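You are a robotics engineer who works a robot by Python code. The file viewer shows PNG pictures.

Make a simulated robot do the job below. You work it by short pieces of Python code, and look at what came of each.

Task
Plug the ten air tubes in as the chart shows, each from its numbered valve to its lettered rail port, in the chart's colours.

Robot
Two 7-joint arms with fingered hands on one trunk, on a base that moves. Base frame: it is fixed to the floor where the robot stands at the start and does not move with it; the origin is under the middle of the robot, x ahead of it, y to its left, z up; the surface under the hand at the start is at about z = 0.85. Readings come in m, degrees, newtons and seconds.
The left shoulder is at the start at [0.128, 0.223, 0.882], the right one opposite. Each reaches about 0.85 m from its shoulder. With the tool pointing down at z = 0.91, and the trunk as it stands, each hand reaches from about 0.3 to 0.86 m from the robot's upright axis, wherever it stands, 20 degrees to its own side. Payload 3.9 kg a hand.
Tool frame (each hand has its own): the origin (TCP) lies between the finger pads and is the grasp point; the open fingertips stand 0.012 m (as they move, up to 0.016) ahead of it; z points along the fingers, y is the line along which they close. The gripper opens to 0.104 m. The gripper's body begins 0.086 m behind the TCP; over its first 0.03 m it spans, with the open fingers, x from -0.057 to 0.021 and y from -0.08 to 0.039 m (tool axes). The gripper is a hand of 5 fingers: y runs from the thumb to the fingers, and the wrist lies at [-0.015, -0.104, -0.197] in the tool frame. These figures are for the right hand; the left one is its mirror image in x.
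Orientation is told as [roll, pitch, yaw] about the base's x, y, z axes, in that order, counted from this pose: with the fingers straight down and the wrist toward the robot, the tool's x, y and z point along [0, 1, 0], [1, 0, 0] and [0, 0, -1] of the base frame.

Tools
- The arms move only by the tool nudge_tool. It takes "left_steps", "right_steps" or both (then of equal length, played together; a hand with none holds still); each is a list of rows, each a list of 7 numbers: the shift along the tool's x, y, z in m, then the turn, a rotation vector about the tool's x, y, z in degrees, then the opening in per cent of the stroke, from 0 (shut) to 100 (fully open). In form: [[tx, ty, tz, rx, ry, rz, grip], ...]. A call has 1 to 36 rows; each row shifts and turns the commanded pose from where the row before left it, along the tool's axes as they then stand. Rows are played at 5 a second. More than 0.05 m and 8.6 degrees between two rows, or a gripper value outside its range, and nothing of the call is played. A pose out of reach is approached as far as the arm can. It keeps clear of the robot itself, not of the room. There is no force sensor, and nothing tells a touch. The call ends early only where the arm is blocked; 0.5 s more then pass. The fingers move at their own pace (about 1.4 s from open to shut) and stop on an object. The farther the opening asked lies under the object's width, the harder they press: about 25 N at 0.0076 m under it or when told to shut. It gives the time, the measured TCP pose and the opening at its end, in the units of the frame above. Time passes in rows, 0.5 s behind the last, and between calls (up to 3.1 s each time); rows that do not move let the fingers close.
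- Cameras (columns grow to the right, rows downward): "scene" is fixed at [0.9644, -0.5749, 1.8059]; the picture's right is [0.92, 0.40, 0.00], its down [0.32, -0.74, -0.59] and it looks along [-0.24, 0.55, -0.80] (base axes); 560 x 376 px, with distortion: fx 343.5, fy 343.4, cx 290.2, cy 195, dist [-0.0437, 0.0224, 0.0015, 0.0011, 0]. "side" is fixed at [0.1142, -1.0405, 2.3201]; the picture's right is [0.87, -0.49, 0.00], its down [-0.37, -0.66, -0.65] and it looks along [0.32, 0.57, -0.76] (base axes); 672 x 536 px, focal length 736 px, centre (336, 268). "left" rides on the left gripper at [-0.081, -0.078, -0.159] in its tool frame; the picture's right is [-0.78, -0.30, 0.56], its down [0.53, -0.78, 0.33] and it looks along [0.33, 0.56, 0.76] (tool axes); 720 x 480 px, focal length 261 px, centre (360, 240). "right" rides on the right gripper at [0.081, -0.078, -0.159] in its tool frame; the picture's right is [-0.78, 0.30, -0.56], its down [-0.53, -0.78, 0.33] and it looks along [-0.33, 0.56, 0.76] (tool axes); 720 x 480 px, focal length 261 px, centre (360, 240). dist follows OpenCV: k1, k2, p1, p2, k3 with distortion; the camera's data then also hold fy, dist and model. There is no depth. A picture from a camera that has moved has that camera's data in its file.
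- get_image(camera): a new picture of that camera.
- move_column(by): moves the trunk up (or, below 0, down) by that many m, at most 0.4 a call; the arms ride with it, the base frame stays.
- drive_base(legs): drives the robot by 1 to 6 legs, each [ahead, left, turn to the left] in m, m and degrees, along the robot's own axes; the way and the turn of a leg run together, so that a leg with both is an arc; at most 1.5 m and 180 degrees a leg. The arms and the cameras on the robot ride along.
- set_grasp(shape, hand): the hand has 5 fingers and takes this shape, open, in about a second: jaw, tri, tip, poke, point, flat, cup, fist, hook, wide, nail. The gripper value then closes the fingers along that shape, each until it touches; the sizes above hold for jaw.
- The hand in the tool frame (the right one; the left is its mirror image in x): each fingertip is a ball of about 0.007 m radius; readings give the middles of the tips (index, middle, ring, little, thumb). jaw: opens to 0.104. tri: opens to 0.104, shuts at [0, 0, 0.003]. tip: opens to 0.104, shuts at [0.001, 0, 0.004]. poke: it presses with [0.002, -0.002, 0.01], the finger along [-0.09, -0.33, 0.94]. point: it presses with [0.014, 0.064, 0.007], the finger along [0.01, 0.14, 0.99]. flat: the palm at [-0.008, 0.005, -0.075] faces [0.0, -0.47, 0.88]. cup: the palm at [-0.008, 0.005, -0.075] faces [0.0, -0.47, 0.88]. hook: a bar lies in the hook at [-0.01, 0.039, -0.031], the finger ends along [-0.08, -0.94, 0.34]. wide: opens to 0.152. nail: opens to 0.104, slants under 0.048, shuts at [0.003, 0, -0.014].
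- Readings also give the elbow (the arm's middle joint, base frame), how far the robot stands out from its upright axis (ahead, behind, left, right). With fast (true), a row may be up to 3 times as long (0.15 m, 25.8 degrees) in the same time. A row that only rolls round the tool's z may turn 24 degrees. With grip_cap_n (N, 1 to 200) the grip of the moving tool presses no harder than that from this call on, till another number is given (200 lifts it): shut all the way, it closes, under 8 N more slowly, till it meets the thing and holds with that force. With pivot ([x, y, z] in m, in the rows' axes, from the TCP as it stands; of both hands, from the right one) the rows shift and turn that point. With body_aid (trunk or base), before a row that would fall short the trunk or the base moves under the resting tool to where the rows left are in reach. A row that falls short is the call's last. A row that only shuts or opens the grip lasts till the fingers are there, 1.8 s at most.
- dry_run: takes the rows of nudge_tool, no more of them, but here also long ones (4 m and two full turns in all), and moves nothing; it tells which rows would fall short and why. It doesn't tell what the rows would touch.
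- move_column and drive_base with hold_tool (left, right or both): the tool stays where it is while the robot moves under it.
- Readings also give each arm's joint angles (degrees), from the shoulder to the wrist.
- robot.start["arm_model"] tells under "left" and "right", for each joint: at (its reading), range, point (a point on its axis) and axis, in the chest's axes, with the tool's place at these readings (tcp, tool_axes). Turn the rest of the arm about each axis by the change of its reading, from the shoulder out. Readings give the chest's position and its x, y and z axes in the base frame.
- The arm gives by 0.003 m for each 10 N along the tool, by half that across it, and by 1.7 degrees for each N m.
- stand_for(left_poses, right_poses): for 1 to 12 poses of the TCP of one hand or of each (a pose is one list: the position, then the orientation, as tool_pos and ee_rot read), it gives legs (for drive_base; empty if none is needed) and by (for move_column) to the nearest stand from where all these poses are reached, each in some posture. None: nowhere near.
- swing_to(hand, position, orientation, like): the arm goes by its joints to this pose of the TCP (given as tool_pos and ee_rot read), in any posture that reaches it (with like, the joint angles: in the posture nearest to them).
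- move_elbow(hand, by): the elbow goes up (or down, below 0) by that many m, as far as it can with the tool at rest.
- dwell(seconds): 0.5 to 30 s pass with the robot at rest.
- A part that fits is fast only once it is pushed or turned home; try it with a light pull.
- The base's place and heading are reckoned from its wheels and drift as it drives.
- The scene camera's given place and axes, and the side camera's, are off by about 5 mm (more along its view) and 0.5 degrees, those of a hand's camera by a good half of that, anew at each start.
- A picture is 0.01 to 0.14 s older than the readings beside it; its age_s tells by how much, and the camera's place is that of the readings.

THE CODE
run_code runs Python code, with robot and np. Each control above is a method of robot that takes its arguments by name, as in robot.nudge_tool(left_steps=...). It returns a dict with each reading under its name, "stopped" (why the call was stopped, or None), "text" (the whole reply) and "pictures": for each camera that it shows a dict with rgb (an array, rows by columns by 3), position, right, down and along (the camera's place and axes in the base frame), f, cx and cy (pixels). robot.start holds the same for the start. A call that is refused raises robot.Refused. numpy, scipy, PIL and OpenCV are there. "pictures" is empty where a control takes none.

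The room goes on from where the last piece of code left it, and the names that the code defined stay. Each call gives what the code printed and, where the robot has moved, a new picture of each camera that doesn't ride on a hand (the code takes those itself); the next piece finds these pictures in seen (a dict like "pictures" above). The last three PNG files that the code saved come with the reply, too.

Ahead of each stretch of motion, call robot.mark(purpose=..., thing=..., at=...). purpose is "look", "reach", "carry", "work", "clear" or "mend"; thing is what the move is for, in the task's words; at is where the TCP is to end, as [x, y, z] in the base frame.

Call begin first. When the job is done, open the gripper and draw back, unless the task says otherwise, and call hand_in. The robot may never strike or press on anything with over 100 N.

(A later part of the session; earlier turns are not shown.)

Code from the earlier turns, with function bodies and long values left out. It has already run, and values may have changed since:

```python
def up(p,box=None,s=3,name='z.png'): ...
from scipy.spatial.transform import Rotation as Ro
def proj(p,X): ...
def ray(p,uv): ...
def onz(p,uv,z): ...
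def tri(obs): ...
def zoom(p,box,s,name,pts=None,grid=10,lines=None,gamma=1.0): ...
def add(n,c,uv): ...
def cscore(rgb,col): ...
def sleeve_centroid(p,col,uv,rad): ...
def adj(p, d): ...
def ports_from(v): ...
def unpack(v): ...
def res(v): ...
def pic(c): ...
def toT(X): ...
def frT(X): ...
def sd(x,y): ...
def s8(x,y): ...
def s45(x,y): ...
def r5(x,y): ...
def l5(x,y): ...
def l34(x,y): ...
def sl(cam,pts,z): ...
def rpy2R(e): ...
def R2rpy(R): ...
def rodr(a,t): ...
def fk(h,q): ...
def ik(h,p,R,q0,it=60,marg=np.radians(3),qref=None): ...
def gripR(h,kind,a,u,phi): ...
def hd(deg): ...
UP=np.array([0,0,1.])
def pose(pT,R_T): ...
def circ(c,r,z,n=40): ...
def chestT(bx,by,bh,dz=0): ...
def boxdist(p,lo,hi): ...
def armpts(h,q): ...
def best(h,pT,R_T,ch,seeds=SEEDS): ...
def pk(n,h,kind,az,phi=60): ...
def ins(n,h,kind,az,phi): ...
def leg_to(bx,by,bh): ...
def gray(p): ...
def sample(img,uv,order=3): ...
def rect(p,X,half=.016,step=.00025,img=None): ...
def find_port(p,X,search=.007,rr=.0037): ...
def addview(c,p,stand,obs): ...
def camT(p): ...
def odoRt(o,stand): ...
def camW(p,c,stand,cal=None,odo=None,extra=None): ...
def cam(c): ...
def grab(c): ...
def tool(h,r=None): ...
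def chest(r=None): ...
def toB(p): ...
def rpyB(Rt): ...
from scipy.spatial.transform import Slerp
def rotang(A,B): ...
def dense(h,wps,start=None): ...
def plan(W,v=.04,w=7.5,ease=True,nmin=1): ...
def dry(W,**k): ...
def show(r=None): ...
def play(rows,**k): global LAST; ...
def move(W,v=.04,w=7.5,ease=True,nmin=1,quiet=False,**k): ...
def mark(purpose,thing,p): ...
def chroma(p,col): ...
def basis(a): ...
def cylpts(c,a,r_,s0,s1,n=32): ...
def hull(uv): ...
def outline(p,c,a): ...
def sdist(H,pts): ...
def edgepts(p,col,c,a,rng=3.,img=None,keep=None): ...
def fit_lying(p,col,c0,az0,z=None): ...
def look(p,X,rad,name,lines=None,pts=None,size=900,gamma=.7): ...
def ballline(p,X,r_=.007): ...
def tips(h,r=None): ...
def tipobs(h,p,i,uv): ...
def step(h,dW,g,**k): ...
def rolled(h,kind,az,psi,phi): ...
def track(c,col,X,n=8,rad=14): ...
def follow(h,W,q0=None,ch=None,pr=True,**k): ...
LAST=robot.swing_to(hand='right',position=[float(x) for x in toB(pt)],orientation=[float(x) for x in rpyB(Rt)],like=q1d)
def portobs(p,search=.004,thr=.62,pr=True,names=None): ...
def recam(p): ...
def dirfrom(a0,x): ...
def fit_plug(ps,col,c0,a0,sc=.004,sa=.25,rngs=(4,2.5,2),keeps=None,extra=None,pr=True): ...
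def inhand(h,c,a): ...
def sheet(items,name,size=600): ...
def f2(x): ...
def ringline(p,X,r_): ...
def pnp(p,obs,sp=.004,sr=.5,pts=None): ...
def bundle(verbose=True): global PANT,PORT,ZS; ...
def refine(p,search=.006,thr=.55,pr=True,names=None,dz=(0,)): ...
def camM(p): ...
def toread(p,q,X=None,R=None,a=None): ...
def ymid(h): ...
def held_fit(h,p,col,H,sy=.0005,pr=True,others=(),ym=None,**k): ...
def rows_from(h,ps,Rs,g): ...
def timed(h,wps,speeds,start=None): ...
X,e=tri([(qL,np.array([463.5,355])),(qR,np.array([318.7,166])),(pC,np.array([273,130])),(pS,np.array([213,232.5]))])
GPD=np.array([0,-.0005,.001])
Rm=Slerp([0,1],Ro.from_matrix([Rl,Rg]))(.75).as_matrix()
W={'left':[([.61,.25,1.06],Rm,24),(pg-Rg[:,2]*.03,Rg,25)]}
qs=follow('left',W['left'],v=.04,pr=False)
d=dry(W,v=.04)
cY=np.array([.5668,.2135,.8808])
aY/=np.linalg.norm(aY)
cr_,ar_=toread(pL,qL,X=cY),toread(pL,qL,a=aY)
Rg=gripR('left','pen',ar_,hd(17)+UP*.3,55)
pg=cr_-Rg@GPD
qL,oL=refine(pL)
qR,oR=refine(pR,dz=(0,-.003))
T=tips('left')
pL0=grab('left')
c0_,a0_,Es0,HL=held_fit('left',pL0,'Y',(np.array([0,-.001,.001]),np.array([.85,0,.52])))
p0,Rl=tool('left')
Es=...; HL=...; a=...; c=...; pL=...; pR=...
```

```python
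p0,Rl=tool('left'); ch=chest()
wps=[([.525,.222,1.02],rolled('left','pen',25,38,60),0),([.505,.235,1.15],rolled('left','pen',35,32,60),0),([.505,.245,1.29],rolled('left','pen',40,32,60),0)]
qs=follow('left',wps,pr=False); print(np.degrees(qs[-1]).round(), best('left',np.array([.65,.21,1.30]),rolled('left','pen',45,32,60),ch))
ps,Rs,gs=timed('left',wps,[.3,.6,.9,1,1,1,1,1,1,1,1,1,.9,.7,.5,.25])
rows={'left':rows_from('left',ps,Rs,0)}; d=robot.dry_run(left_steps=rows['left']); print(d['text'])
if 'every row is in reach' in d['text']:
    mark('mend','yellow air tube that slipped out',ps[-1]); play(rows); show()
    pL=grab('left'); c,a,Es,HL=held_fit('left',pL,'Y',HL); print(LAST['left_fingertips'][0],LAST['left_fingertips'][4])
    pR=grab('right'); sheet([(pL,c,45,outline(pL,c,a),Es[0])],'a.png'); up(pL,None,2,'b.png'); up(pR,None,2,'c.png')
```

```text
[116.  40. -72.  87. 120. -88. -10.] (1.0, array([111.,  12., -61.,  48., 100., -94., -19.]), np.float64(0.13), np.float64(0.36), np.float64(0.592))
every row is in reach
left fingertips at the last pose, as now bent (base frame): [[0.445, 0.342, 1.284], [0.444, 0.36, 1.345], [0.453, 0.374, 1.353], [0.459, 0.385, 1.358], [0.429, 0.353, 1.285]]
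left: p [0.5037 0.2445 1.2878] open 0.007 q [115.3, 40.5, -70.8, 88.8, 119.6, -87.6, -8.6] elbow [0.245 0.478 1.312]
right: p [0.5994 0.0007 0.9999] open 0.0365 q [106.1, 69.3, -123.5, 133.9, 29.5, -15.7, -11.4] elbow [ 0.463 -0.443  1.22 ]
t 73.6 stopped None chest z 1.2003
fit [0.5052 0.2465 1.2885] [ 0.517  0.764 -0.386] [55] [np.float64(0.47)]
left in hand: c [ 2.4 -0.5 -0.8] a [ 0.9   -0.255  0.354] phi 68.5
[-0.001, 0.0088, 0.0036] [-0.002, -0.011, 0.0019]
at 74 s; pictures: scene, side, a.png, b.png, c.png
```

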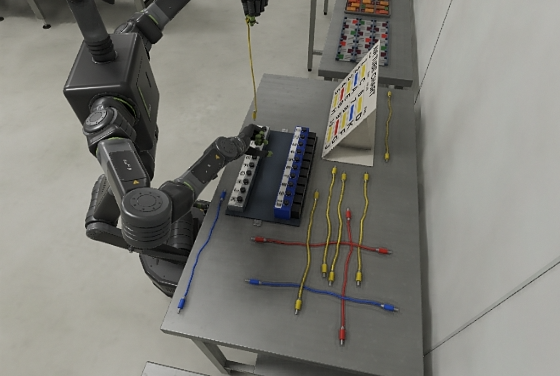

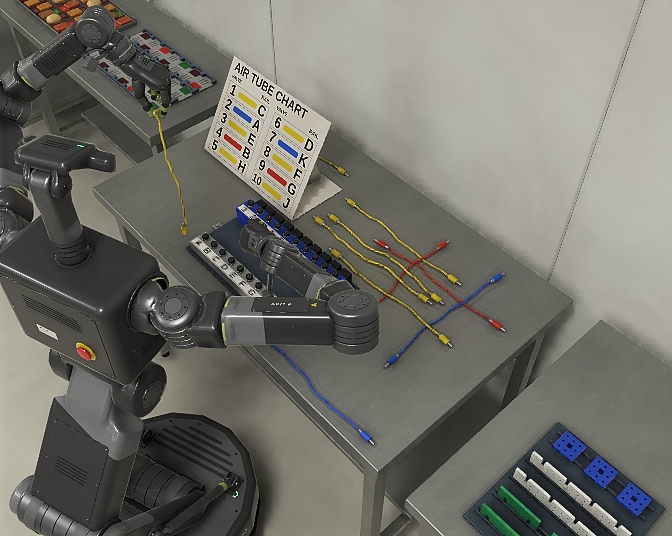

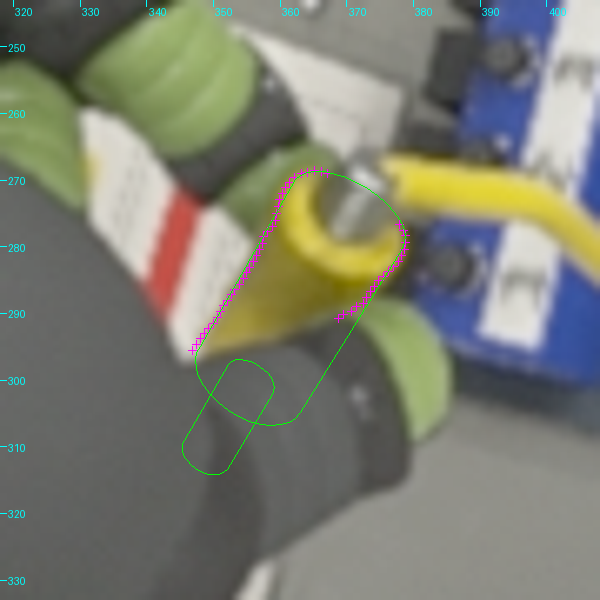

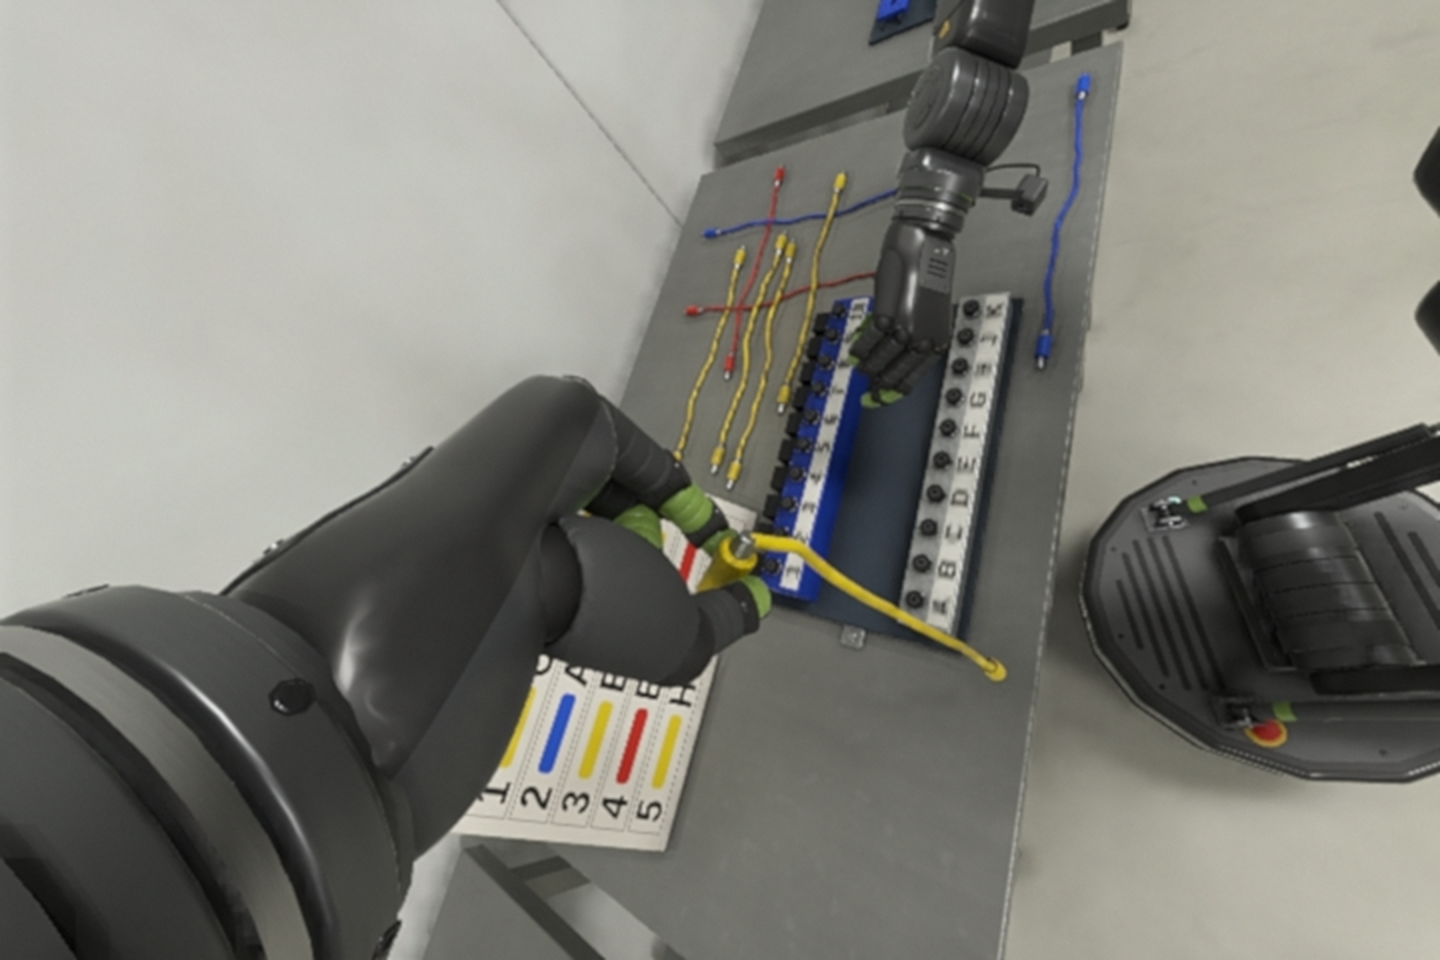

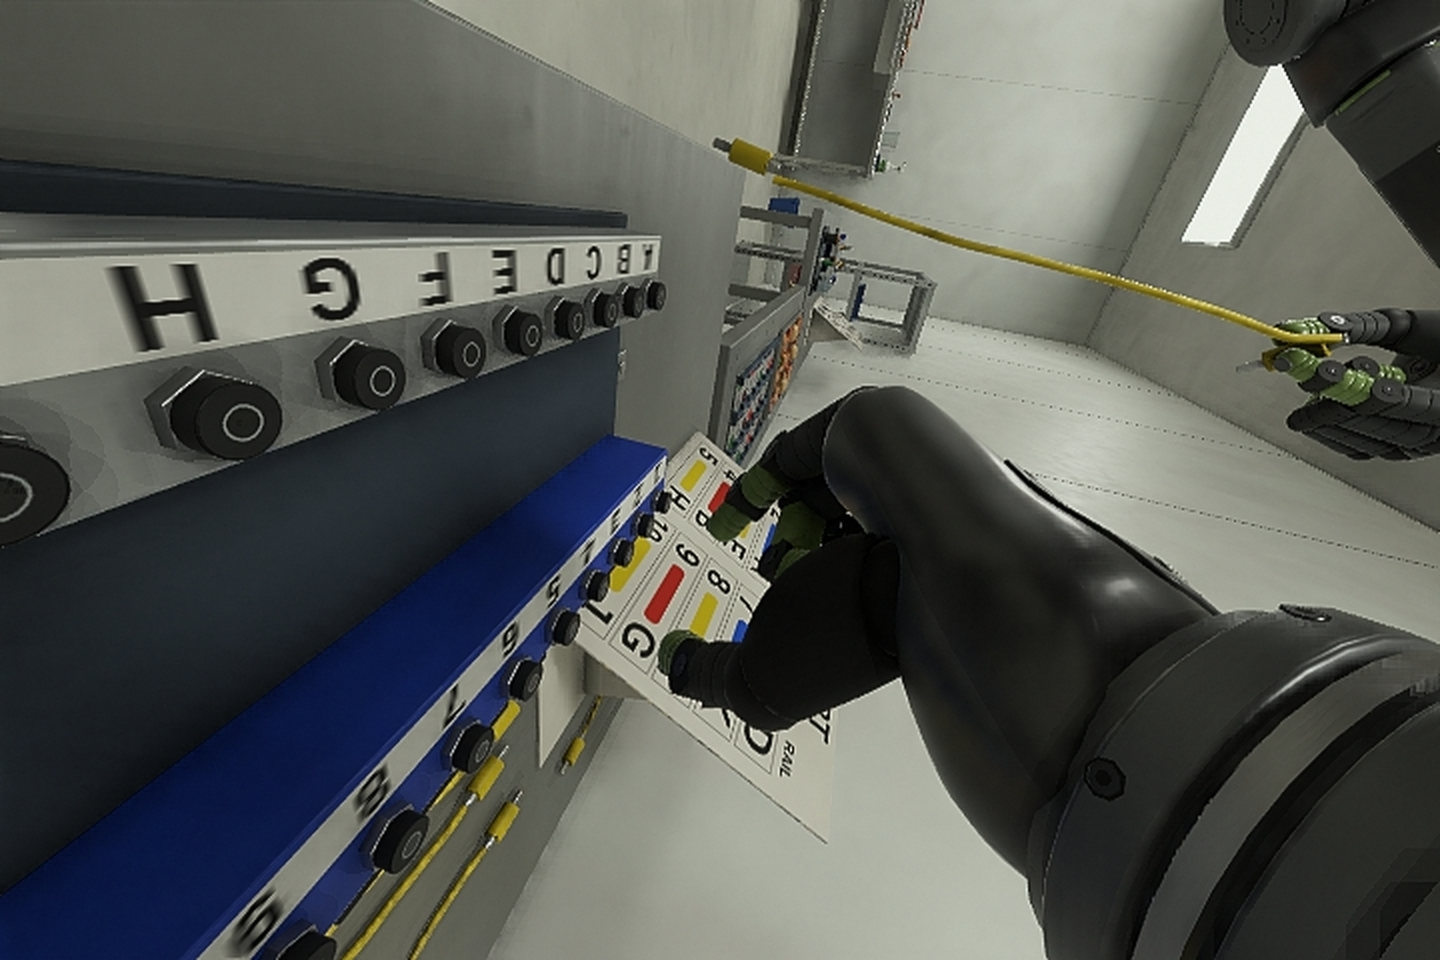

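```python
def blob(p,col,X,rad=None):
    return sleeve_centroid(p,col,proj(p,X)[0],rad or max(6,p['f']*.03/np.linalg.norm(X-p['position'])))
Xh=np.array([.46,.22,.95]); U=[]
for i in range(3):
    a_,b_=grab('right'),grab('side'); U.append(tri([(a_,blob(a_,'Y',Xh)),(b_,blob(b_,'Y',Xh))])[0]); print(U[-1].round(4))
Xh=np.mean(U,0); tgt=np.array([.57,.15,.975]); p0,Rl=tool('left')
tri_=[1,2,3,4,5,5.7,5.7,5,4,3,2,1]
psL,RsL,_=timed('left',[(p0+tgt-Xh,Rl,0)],tri_)
Rr=gripR('right','rev',-UP,hd(205),57)
psR,RsR,gR=timed('right',[([.555,.07,.99],Rr,36),(tgt+hd(212)*.045,Rr,36)],[.5,1,1,1,1,1,1,1,1,1,.8,.5])
rows={'left':rows_from('left',psL,RsL,0),'right':rows_from('right',psR,RsR,gR)}
d=robot.dry_run(left_steps=rows['left'],right_steps=rows['right']); print(d['text'])
if 'every row is in reach' in d['text']:
    mark('reach','free end of the yellow air tube, for port C',tgt); play(rows); show()
    for i in range(6):
        pR=grab('right'); print(blob(pR,'Y',tgt).round(1),end=' ')
    pL=grab('left'); c,a,Es,HL=held_fit('left',pL,'Y',HL)
    sheet([(pL,c,45,outline(pL,c,a),Es[0]),(pR,tgt,70,None,None)],'a.png',750); up(pL,None,2,'b.png'); up(pR,None,2,'c.png')
```

```text
[0.4764 0.281  0.9454]
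[0.4688 0.1638 0.9494]
[0.5114 0.2605 0.9209]
every row is in reach
left fingertips at the last pose, as now bent (base frame): [[0.547, 0.28, 1.321], [0.545, 0.295, 1.382], [0.554, 0.309, 1.39], [0.56, 0.32, 1.394], [0.532, 0.292, 1.321]]
right fingertips at the last pose, as now bent (base frame): [[0.481, 0.263, 0.973], [0.469, 0.216, 1.008], [0.473, 0.215, 1.026], [0.474, 0.215, 1.04], [0.513, 0.22, 0.973]]
left: p [0.5875 0.16   1.3239] open 0.0 q [119.4, 18.7, -73.2, 65.7, 116.3, -87.1, -10.5] elbow [0.323 0.386 1.355]
right: p [0.5316 0.1261 0.9749] open 0.0365 q [82.1, 40.8, -104.5, 135.6, 6.5, -50.2, 11.0] elbow [ 0.55  -0.309  1.152]
t 82.6 stopped None chest z 1.199
[364.6 302.7] [364.7 302.7] [358.1 301.4] [361.9 277.2] [349.1 301.4] [364.7 302.7] fit [0.5919 0.1657 1.3112] [ 0.528  0.446 -0.723] [18] [np.float64(0.62)]
left in hand: c [ 7.5 -1.6 12.5] a [ 0.714 -0.005  0.701] phi 45.5
at 84 s; pictures: scene, side, a.png, b.png, c.png
```

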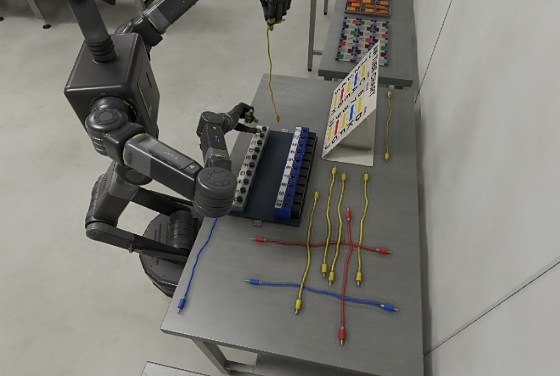

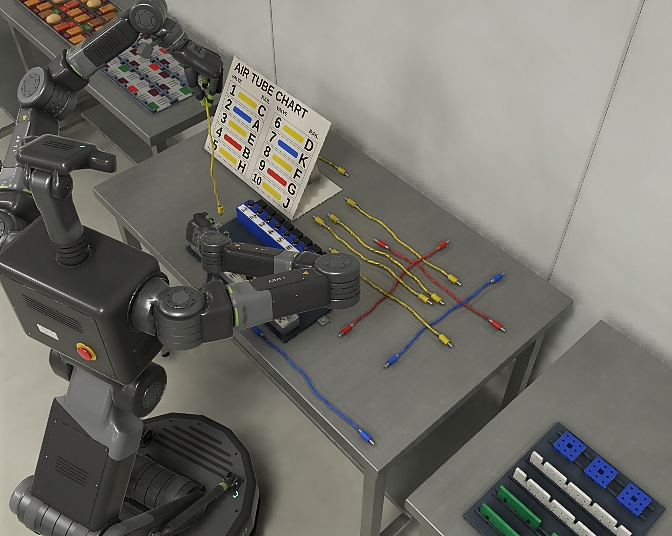

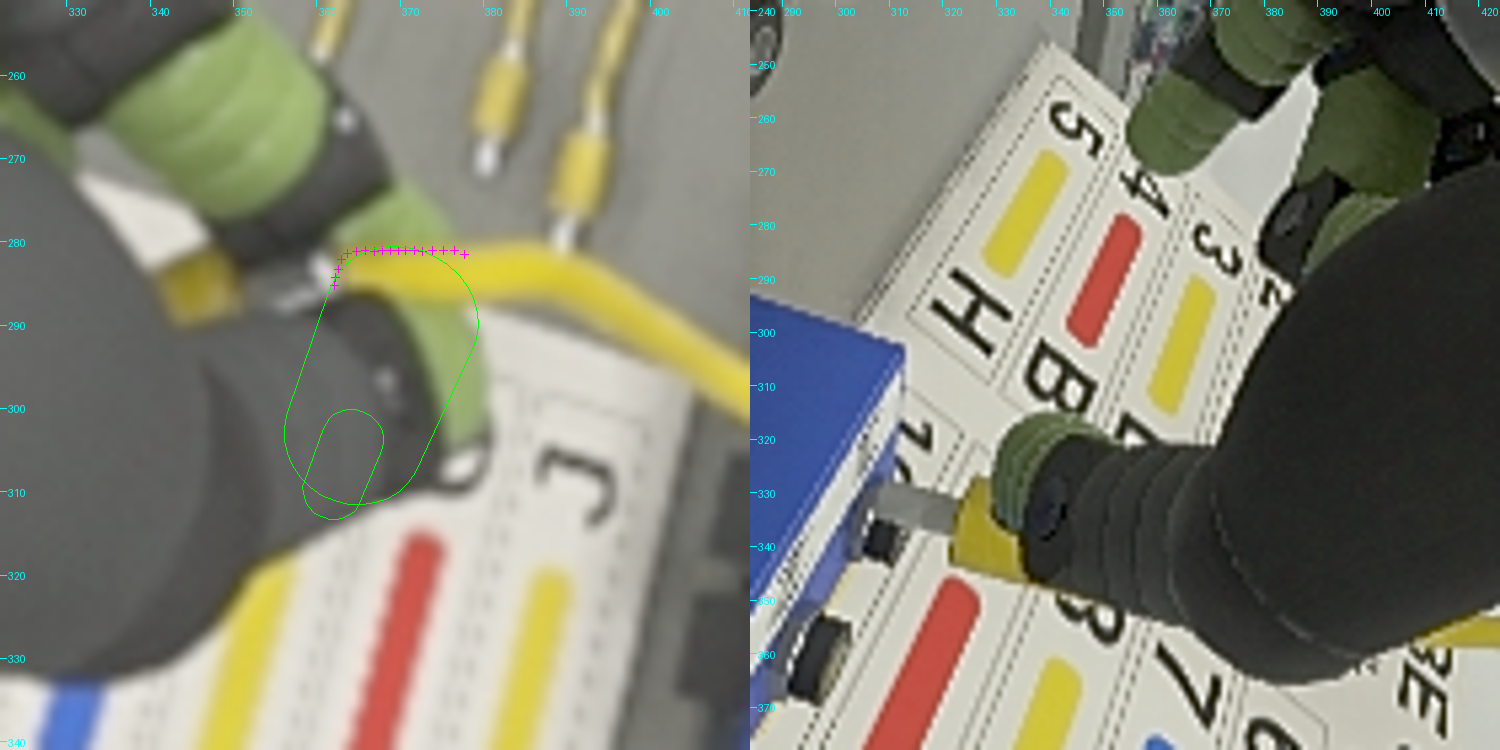

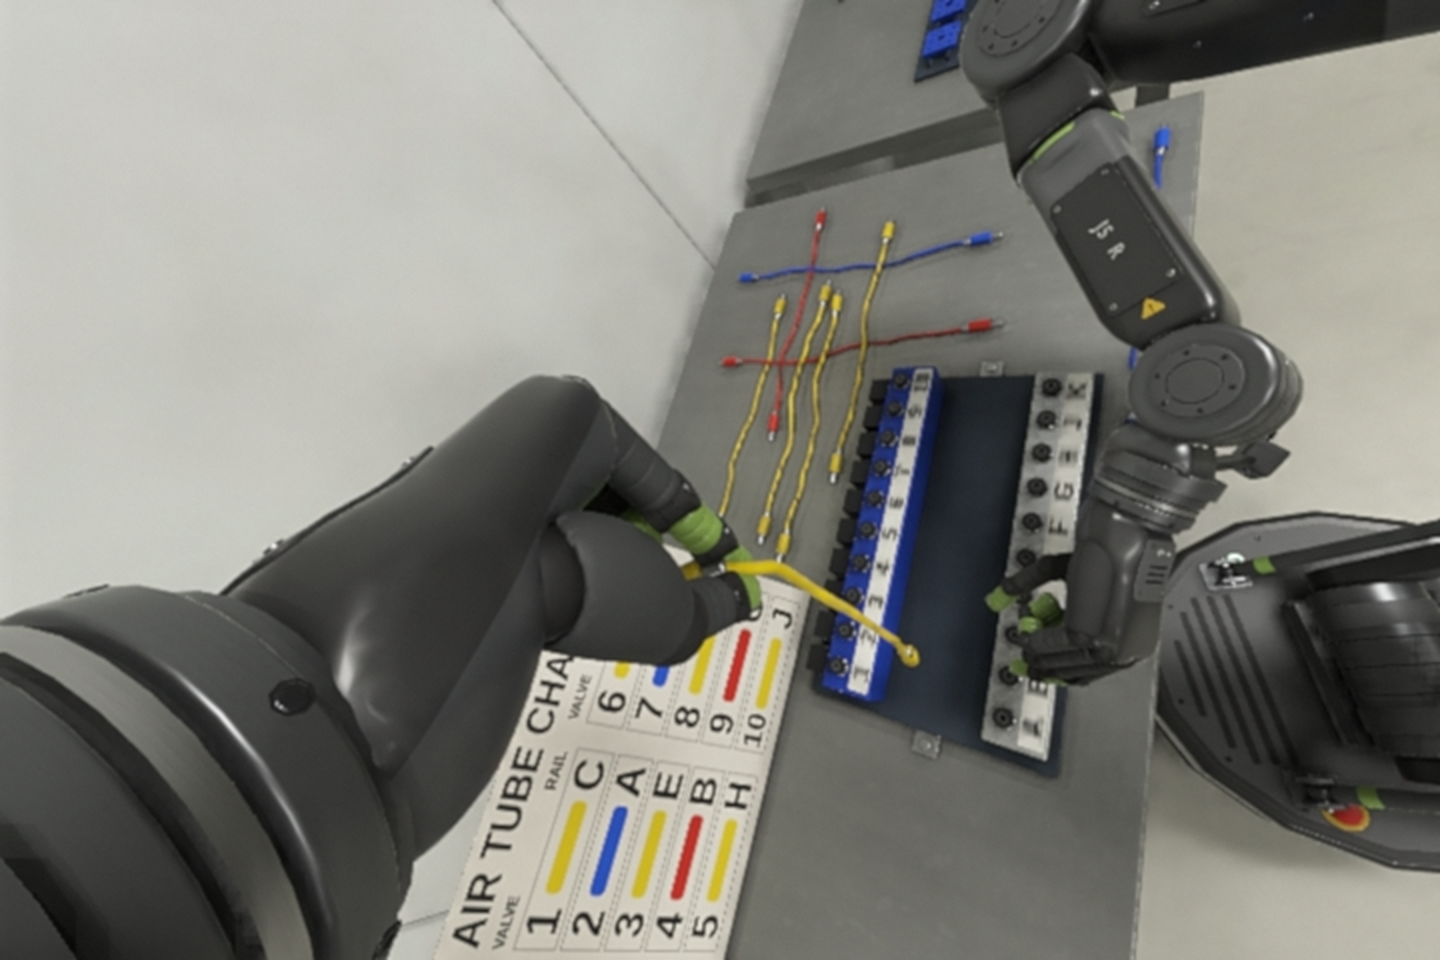

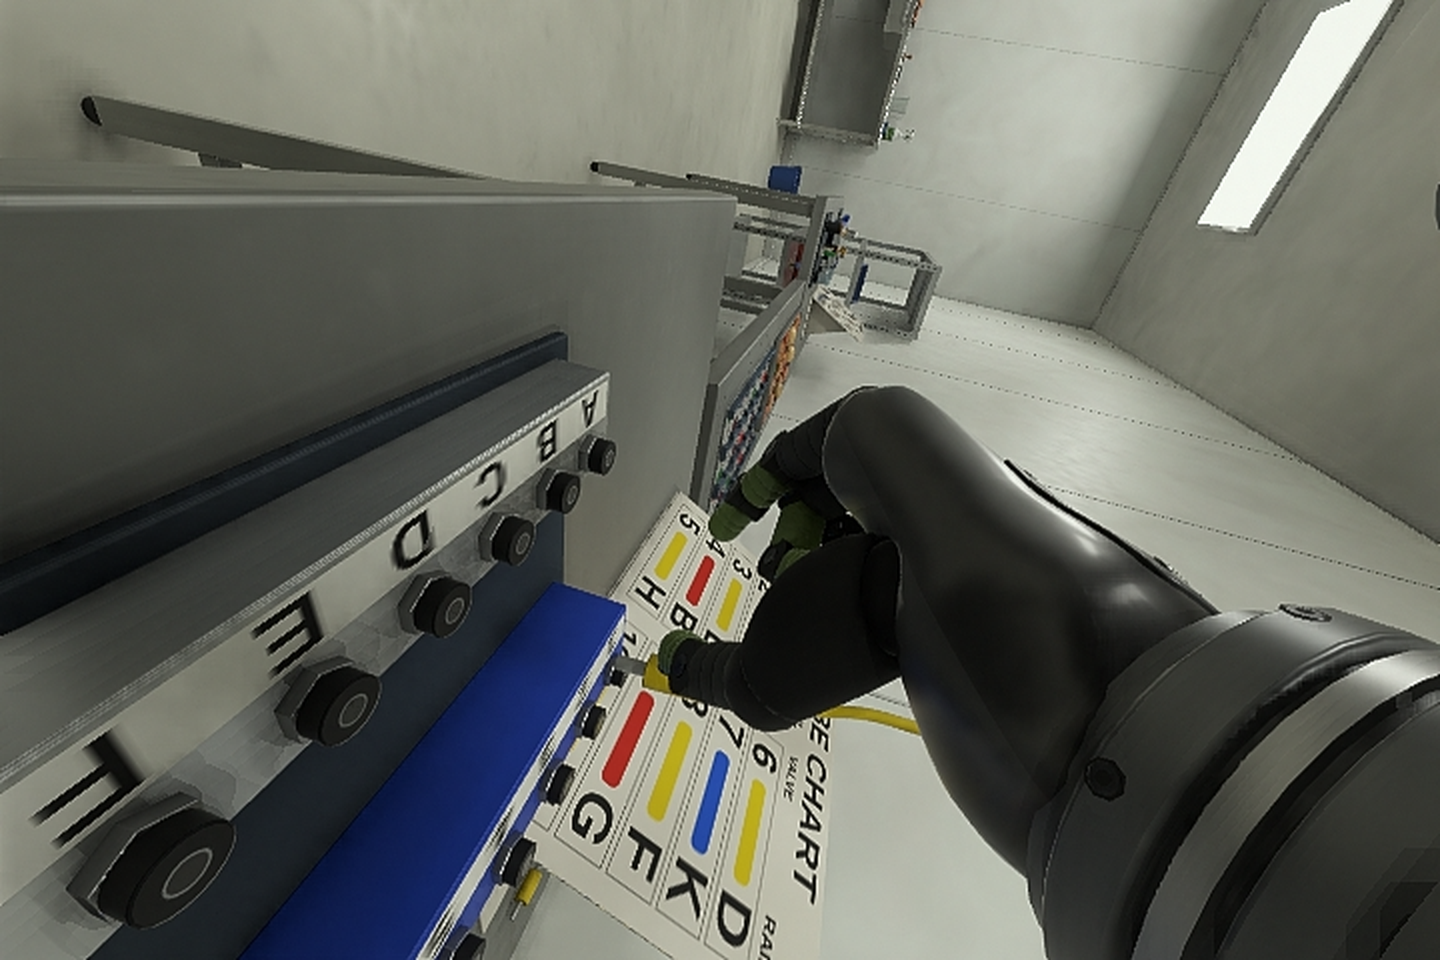

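```python
sS=camW(camT(seen['side']),'side',1); sC=camW(camT(seen['scene']),'scene',1)
Xh,e=tri([(sS,sleeve_centroid(sS,'Y',(221,210),6)),(sC,sleeve_centroid(sC,'Y',(279,120),6))]); print(Xh,e)
p0,Rl=tool('left'); dz=.858+.025-.012-Xh[2]; print(dz)
if -.13<dz<-.05:
    mark('mend','yellow air tube (stop its swing)',p0+[.015,0,dz+.06])
    dn=np.array([.5,1,1.2,1.2,1,.8,.5,.3]); dn=dn/dn.sum()
    rows=[step('left',[.015*w_,0,dz*w_],0) for w_ in dn]+[[0]*7]*3+[step('left',[0,0,z_],0) for z_ in(.003,.003,.003,.003,.003,.004,.006,.009,.011,.010,.006)]
    play({'left':rows}); show()
for i in range(4):
    pR=grab('right'); pC=grab('scene'); print(blob(pC,'Y',np.array([.6,.15,.93]),8))
pL=grab('left'); up(pL,None,2,'b.png'); up(pR,None,2,'c.png')
```

```text
[0.5918 0.19   0.9687] [-0.1278 -0.3926 -0.186   0.5451]
-0.09774485429524038
left: p [0.603  0.1604 1.2881] open 0.0 q [115.4, 19.4, -74.3, 68.8, 114.1, -83.3, -10.8] elbow [0.328 0.394 1.334]
right: p [0.532  0.126  0.9745] open 0.0365 q [81.9, 40.8, -104.6, 135.4, 6.2, -50.1, 11.0] elbow [ 0.551 -0.309  1.148]
t 90.0 stopped None chest z 1.1989
[277.513 132.624]
[273.6708 131.9984]
[277.3976 131.3393]
[275.4965 133.1296]
at 92 s; pictures: scene, side, b.png, c.png
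```

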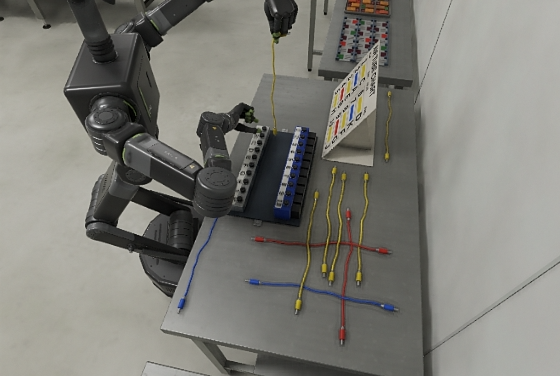

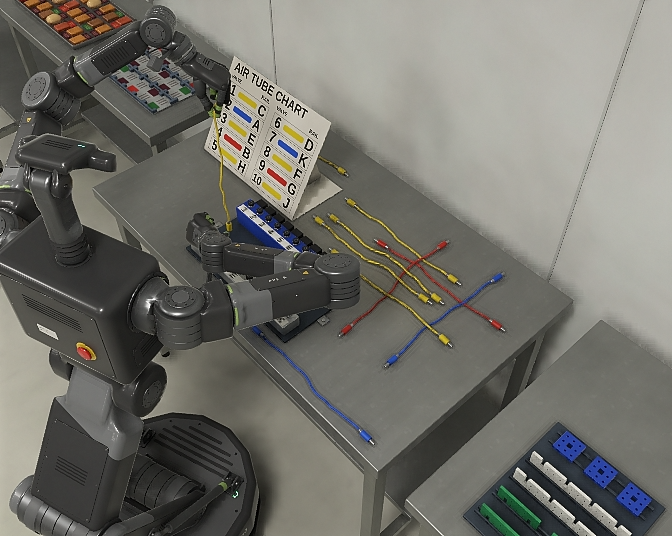

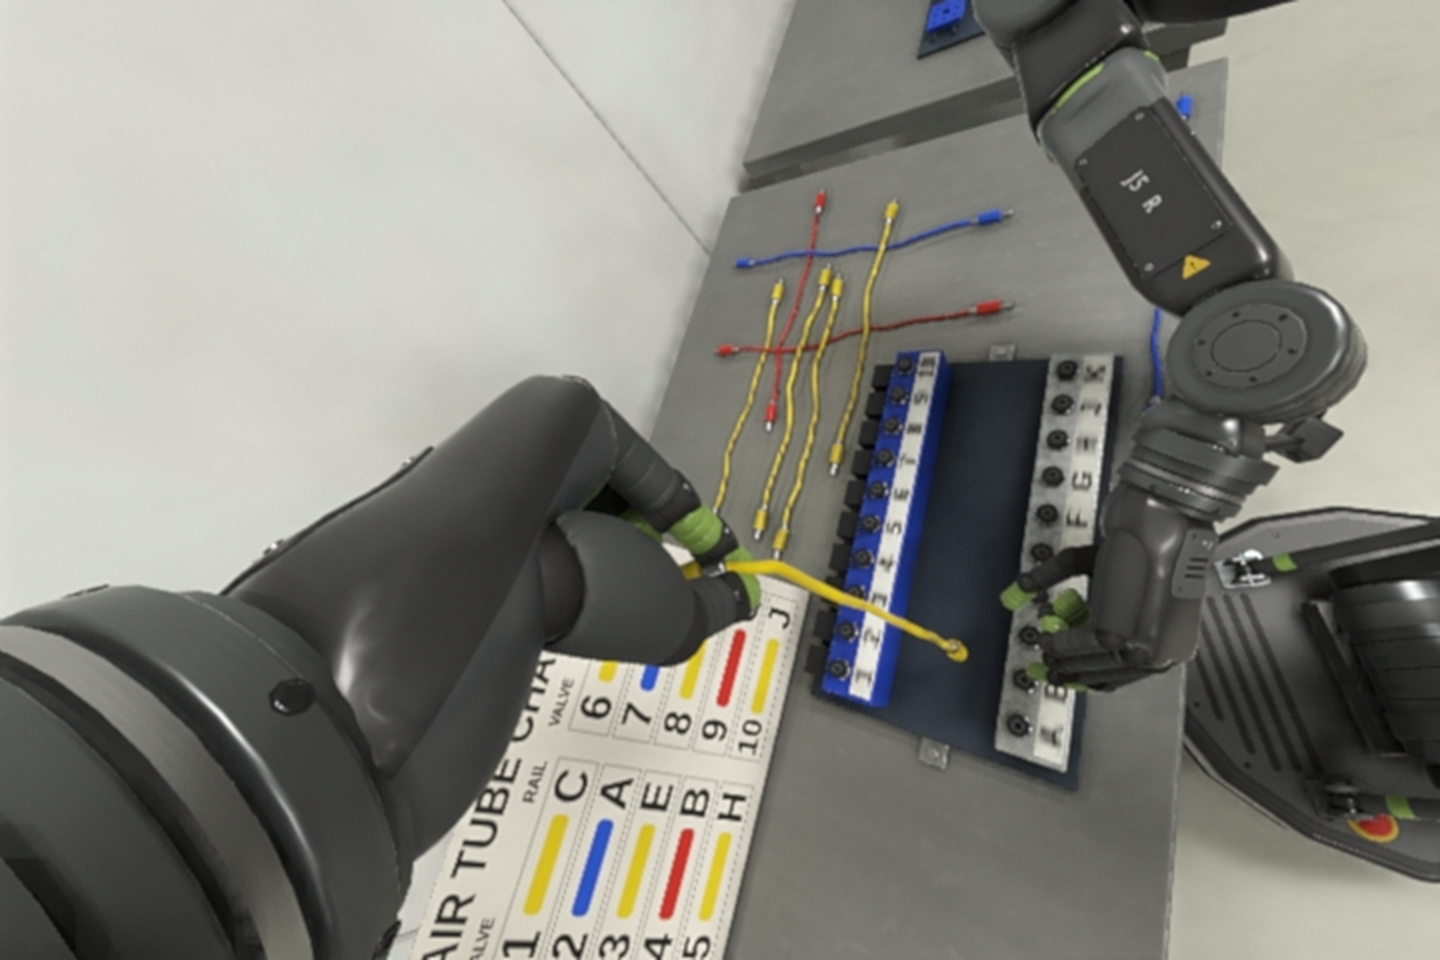

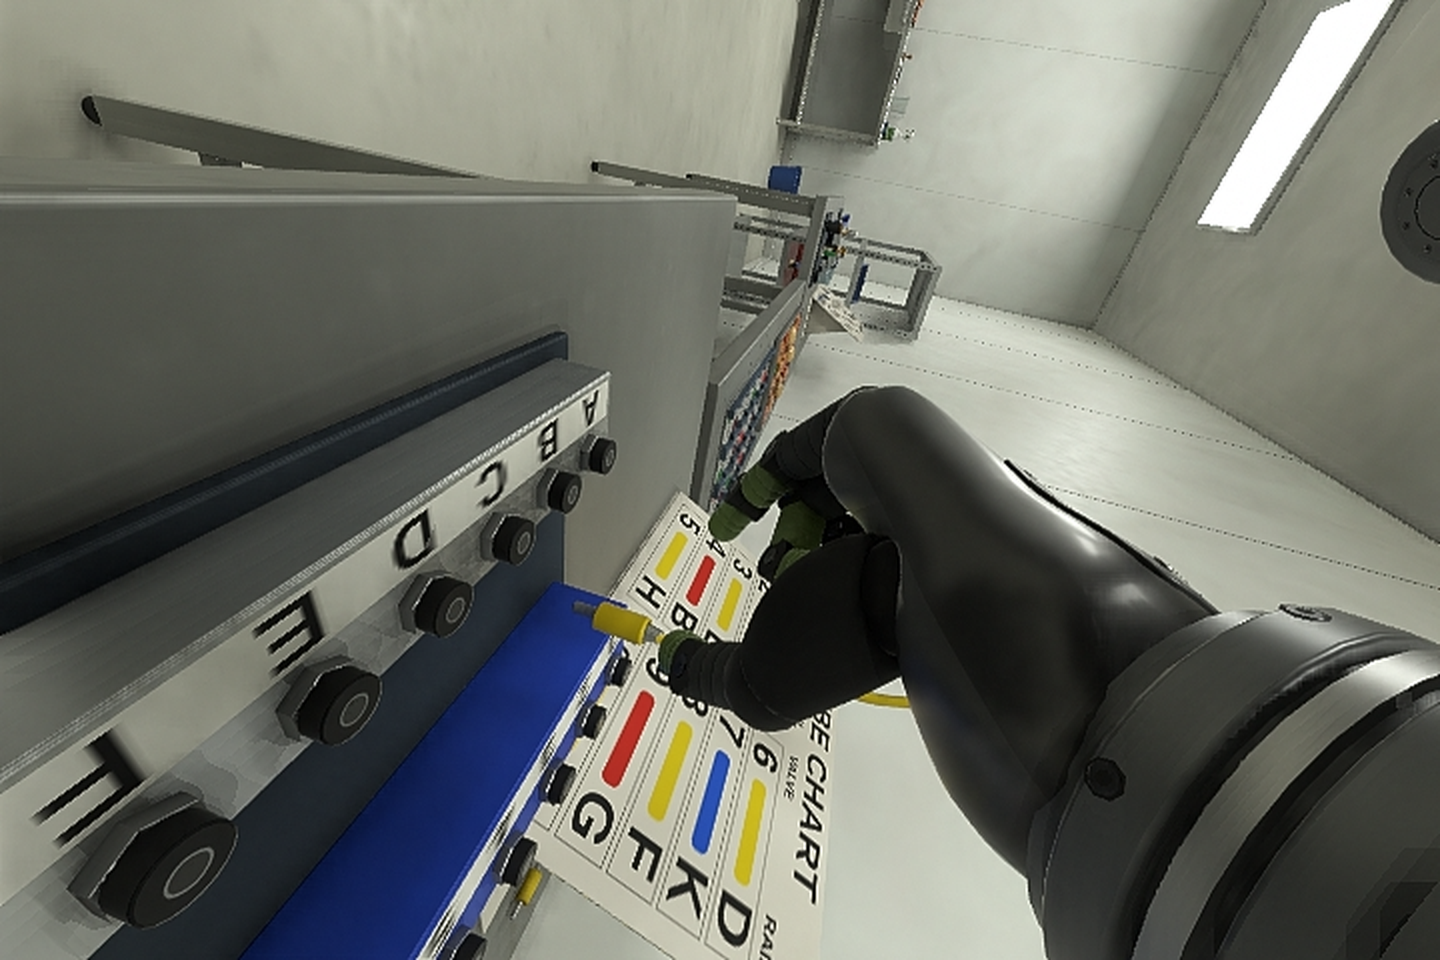

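```python
qL,oL=refine(pL); qR,oR=refine(pR,dz=(0,-.003))
def like(q,p): n=dict(q); n['rgb']=p['rgb']; return n
X,e=tri([(qL,np.array([478,326])),(qR,np.array([310,311]))]); print(X,e)
Cs=[];As=[]
for i in range(3):
    a_,b_=like(qR,grab('right')),like(qL,grab('left'))
    X_,e=tri([(a_,blob(a_,'Y',X,16)),(b_,blob(b_,'Y',X,6))]); c,a,Es=fit_plug([a_,b_],'Y',X_,-UP); Cs.append(c); As.append(a)
cH=np.mean(Cs,0); aH=np.mean(As,0); aH/=np.linalg.norm(aH); print(cH,aH)
sheet([(a_,c,30,outline(a_,c,a),Es[0]),(b_,c,15,outline(b_,c,a),Es[1])],'a.png')
GP=np.array([0,-.0004,.004])
cr_,ar_=toread(pR,qR,X=cH),toread(pR,qR,a=aH); Rr=gripR('right','rev',ar_,hd(205),57); pg=cr_-Rr@GP-ar_*.001
if np.linalg.norm(cH-X)<.015 and aH[2]<-.93:
    mark('reach','free end of the yellow air tube, for port C',pg)
    move({'right':[(pg+hd(205)*.03+UP*.008,Rr,36),(pg,Rr,34)]},v=.018); show()
    pR=grab('right'); pL=grab('left'); qR,oR=refine(pR,dz=(0,-.003)); qL,oL=refine(pL)
    for i in range(4):
        a_=grab('right'); c,a,Es,H=held_fit('right',a_,'Y',(GP,np.array([.84,0,.54])),sy=.0005,pr=False)
    sheet([(a_,c,45,outline(a_,c,a),Es[0]),(qL,c,40,None,None)],'b.png',750); up(pR,None,2,'c.png')
```

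```text
left ports ['1', '2', '4', '5', '6', '7', '8', '9', 'A', 'C', 'E', 'F', 'G', 'H', 'J', 'K'] shift [0.1 0.3 0.3] rot [-0.02  0.11  0.14] rms 0.09
right ports ['A', 'B', 'C', 'D', 'E', 'F'] shift [ 1.8 -0.6 -0.7] rot [-0.07 -0.04 -0.01] rms 0.04
[0.5907 0.1477 0.9337] [-1.4568 -2.6007  0.253  -1.6889]
fit [0.5935 0.1488 0.9318] [-0.096 -0.059 -0.994] [84, 31] [np.float64(0.24), np.float64(0.68)]
fit [0.5936 0.1489 0.9317] [-0.105 -0.072 -0.992] [84, 32] [np.float64(0.24), np.float64(0.77)]
fit [0.5936 0.1489 0.9317] [-0.106 -0.069 -0.992] [84, 32] [np.float64(0.24), np.float64(0.76)]
[0.5936 0.1488 0.9317] [-0.1023 -0.0669 -0.9925]
right 6 rows; off [ 1.1 -0.4 -0.3] 0.13
left: p [0.6029 0.1604 1.2883] open 0.0 q [115.4, 19.5, -74.3, 68.9, 114.1, -83.3, -10.7] elbow [0.328 0.394 1.334]
right: p [0.5898 0.1485 0.9358] open 0.0362 q [84.7, 37.4, -106.6, 119.4, 18.1, -36.1, 7.2] elbow [ 0.559 -0.291  1.159]
t 96.6 stopped None chest z 1.1989
right ports ['A', 'B', 'C', 'D', 'E'] shift [ 0.5 -0.2 -1.6] rot [-0.03 -0.02  0.01] rms 0.03
left ports ['1', '2', '4', '5', '6', '7', '9', 'A'] shift [-0.5  0.2  0.1] rot [-0.02  0.06  0.15] rms 0.09
right in hand: c [-1.2  0.2  6.1] a [ 0.905 -0.107  0.412] phi 65.5
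right in hand: c [-1.2  0.1  6.1] a [ 0.897 -0.135  0.421] phi 64.9
right in hand: c [-1.7  2.5  6. ] a [ 0.859 -0.033  0.51 ] phi 59.3
right in hand: c [-2.6  3.1  6.3] a [ 0.857 -0.04   0.513] phi 59.1
at 100 s; pictures: scene, side, a.png, b.png, c.png
```

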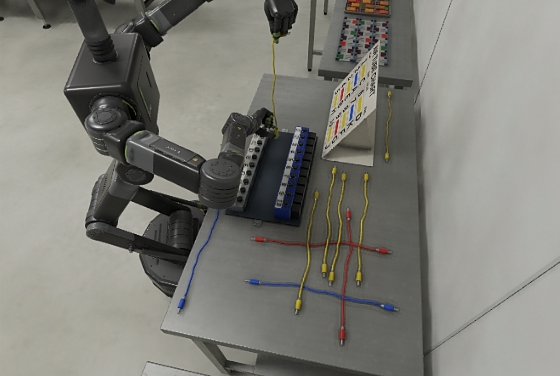

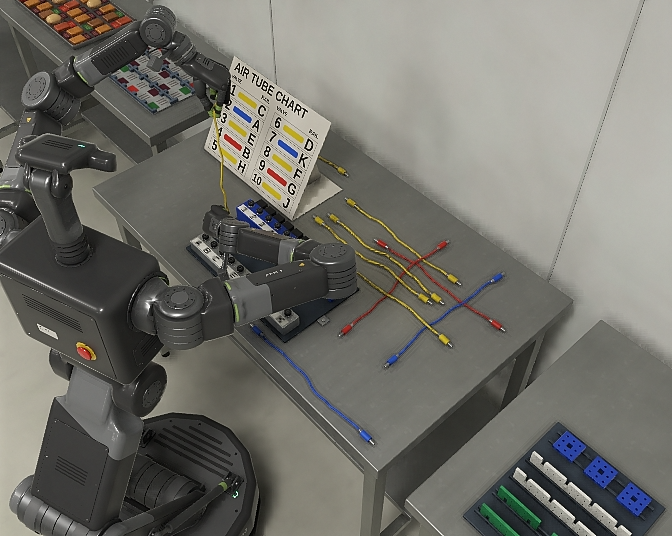

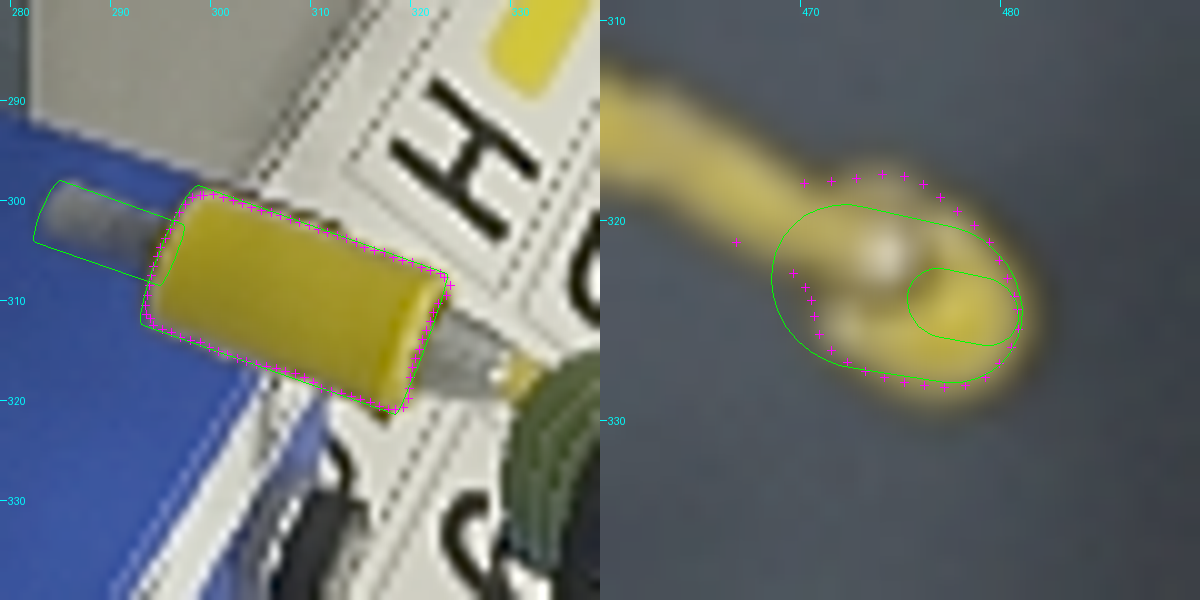

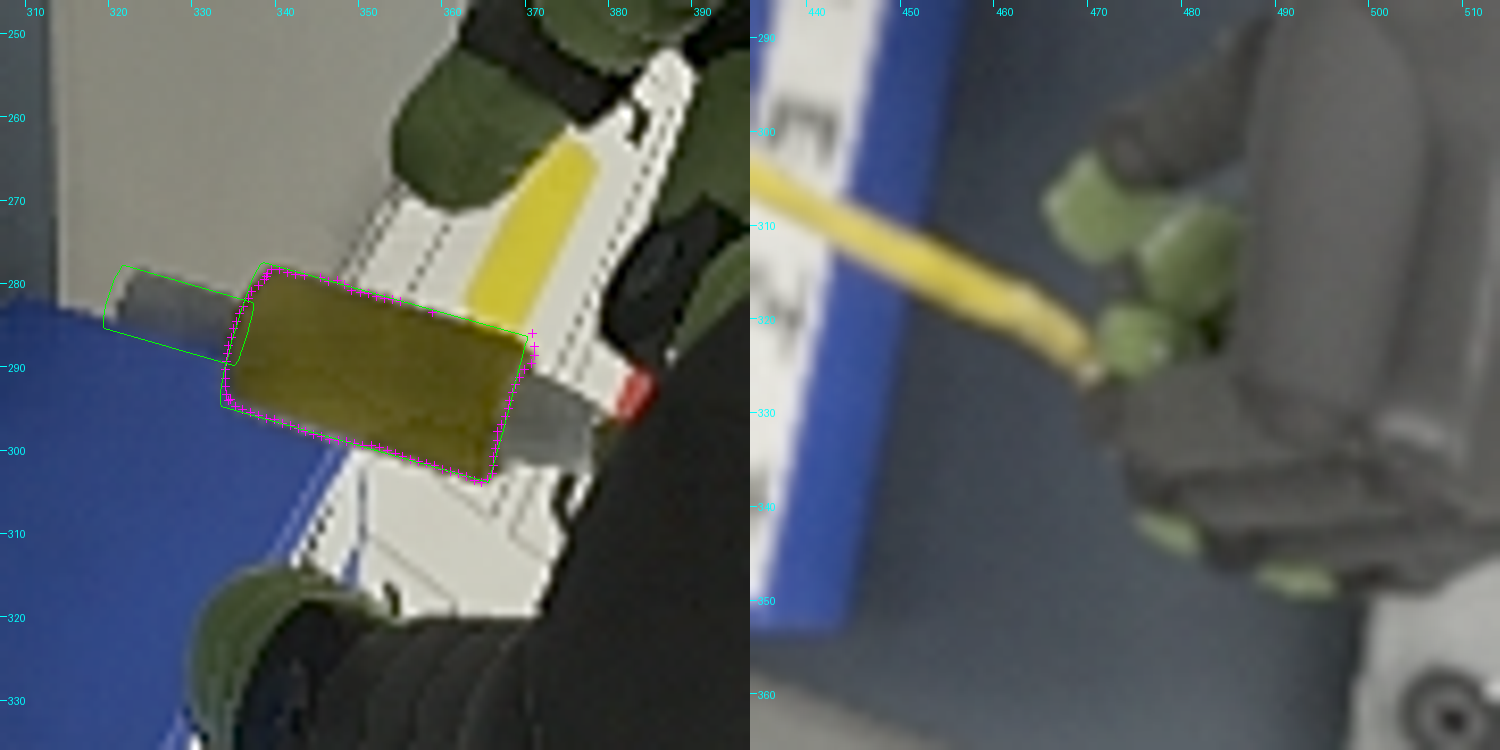

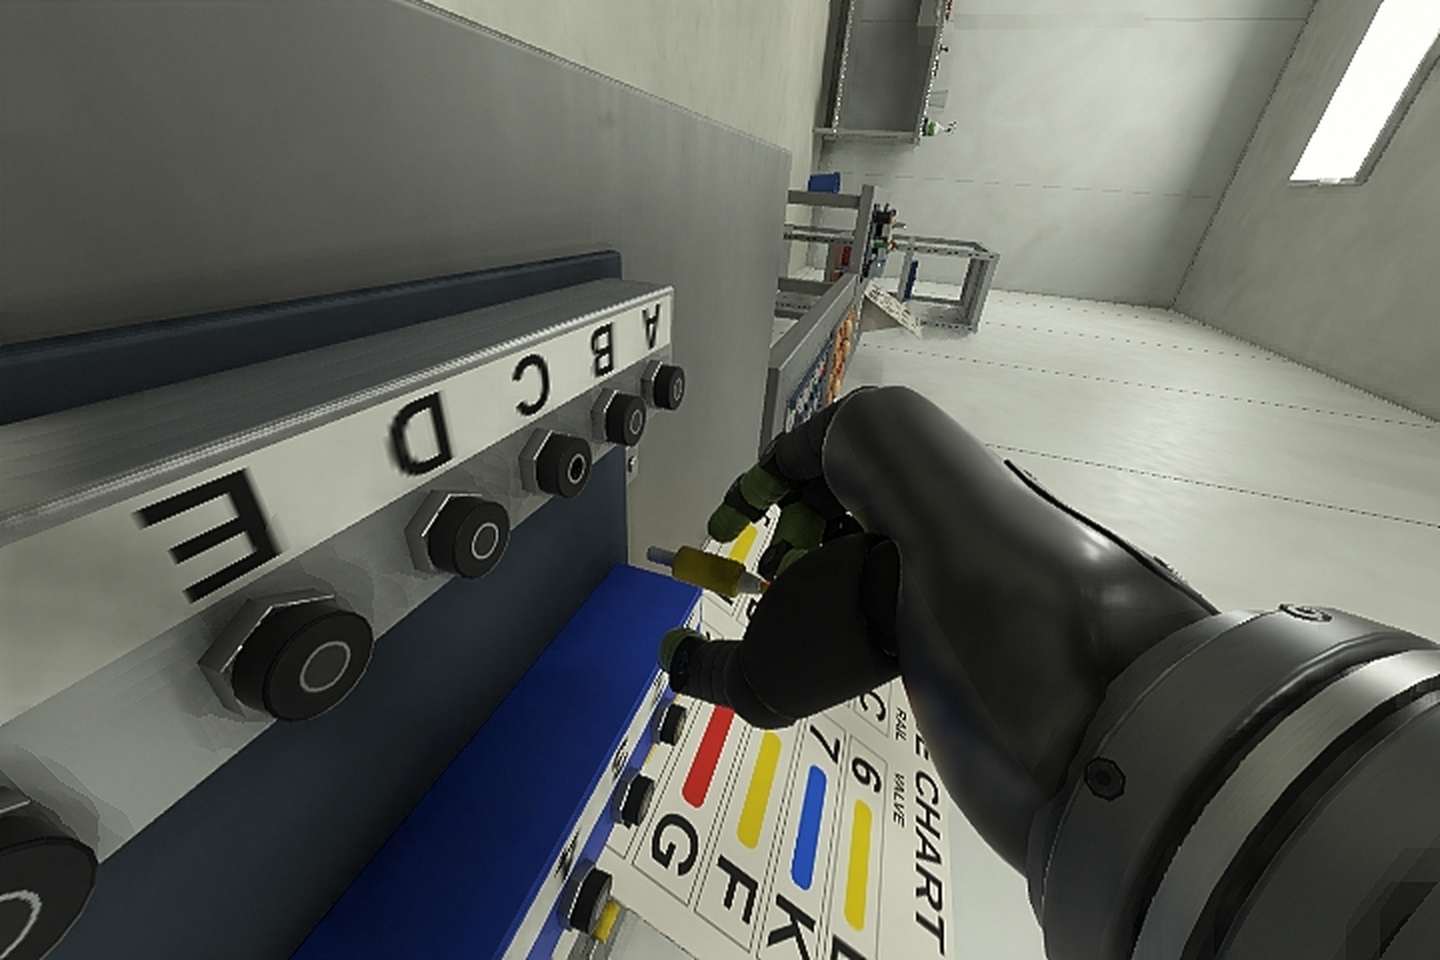

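```python
LT=.0115
def burst(c,n): return [robot.get_image(camera=c)['pictures'][c] for i in range(n)]
B=burst('right',7); BS=burst('scene',7)
U=np.array([blob({**qR,'rgb':b['rgb']},'Y',cH,10) for b in B]); print(U.round(1).tolist())
V=np.array([sleeve_centroid({'rgb':b['rgb']},'Y',(276,132.3),4) if sleeve_centroid({'rgb':b['rgb']},'Y',(276,132.3),4) is not None else [np.nan]*2 for b in BS]); print(V.round(1).tolist())
c_,a_,Es=fit_plug([{**qR,'rgb':B[-1]['rgb']}],'Y',cH,-UP,sc=.003,sa=.08); off=proj(qR,c_)[0]-U[-1]; print(off)
X,e=tri([(qR,U.mean(0)+off),(sC,np.array([276,132.3]))]); print(X,e); inhand('right',toread(pR,qR,X=X),toread(pR,qR,a=a_))
zoom({'rgb':BS[-1]['rgb']},(255,112,295,152),20,'a.png',gamma=.6)
```

```text
[[352.2, 286.5], [352.3, 286.5], [352.3, 286.5], [352.3, 286.5], [352.3, 286.5], [352.2, 286.5], [352.2, 286.5]]
[[275.7, 131.8], [275.8, 131.8], [275.8, 131.8], [275.8, 131.8], [275.8, 131.7], [275.8, 131.8], [275.8, 131.8]]
fit [0.5942 0.1497 0.9322] [-0.089 -0.144 -0.985] [24] [np.float64(0.39)]
[-1.8363  6.3437]
[0.5945 0.1502 0.9322] [ 0.0881 -0.045   0.1356  0.4641]
right in hand: c [-1.4  0.   4.7] a [ 0.848 -0.074  0.525] phi 58.3
at 100 s; pictures: a.png
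```

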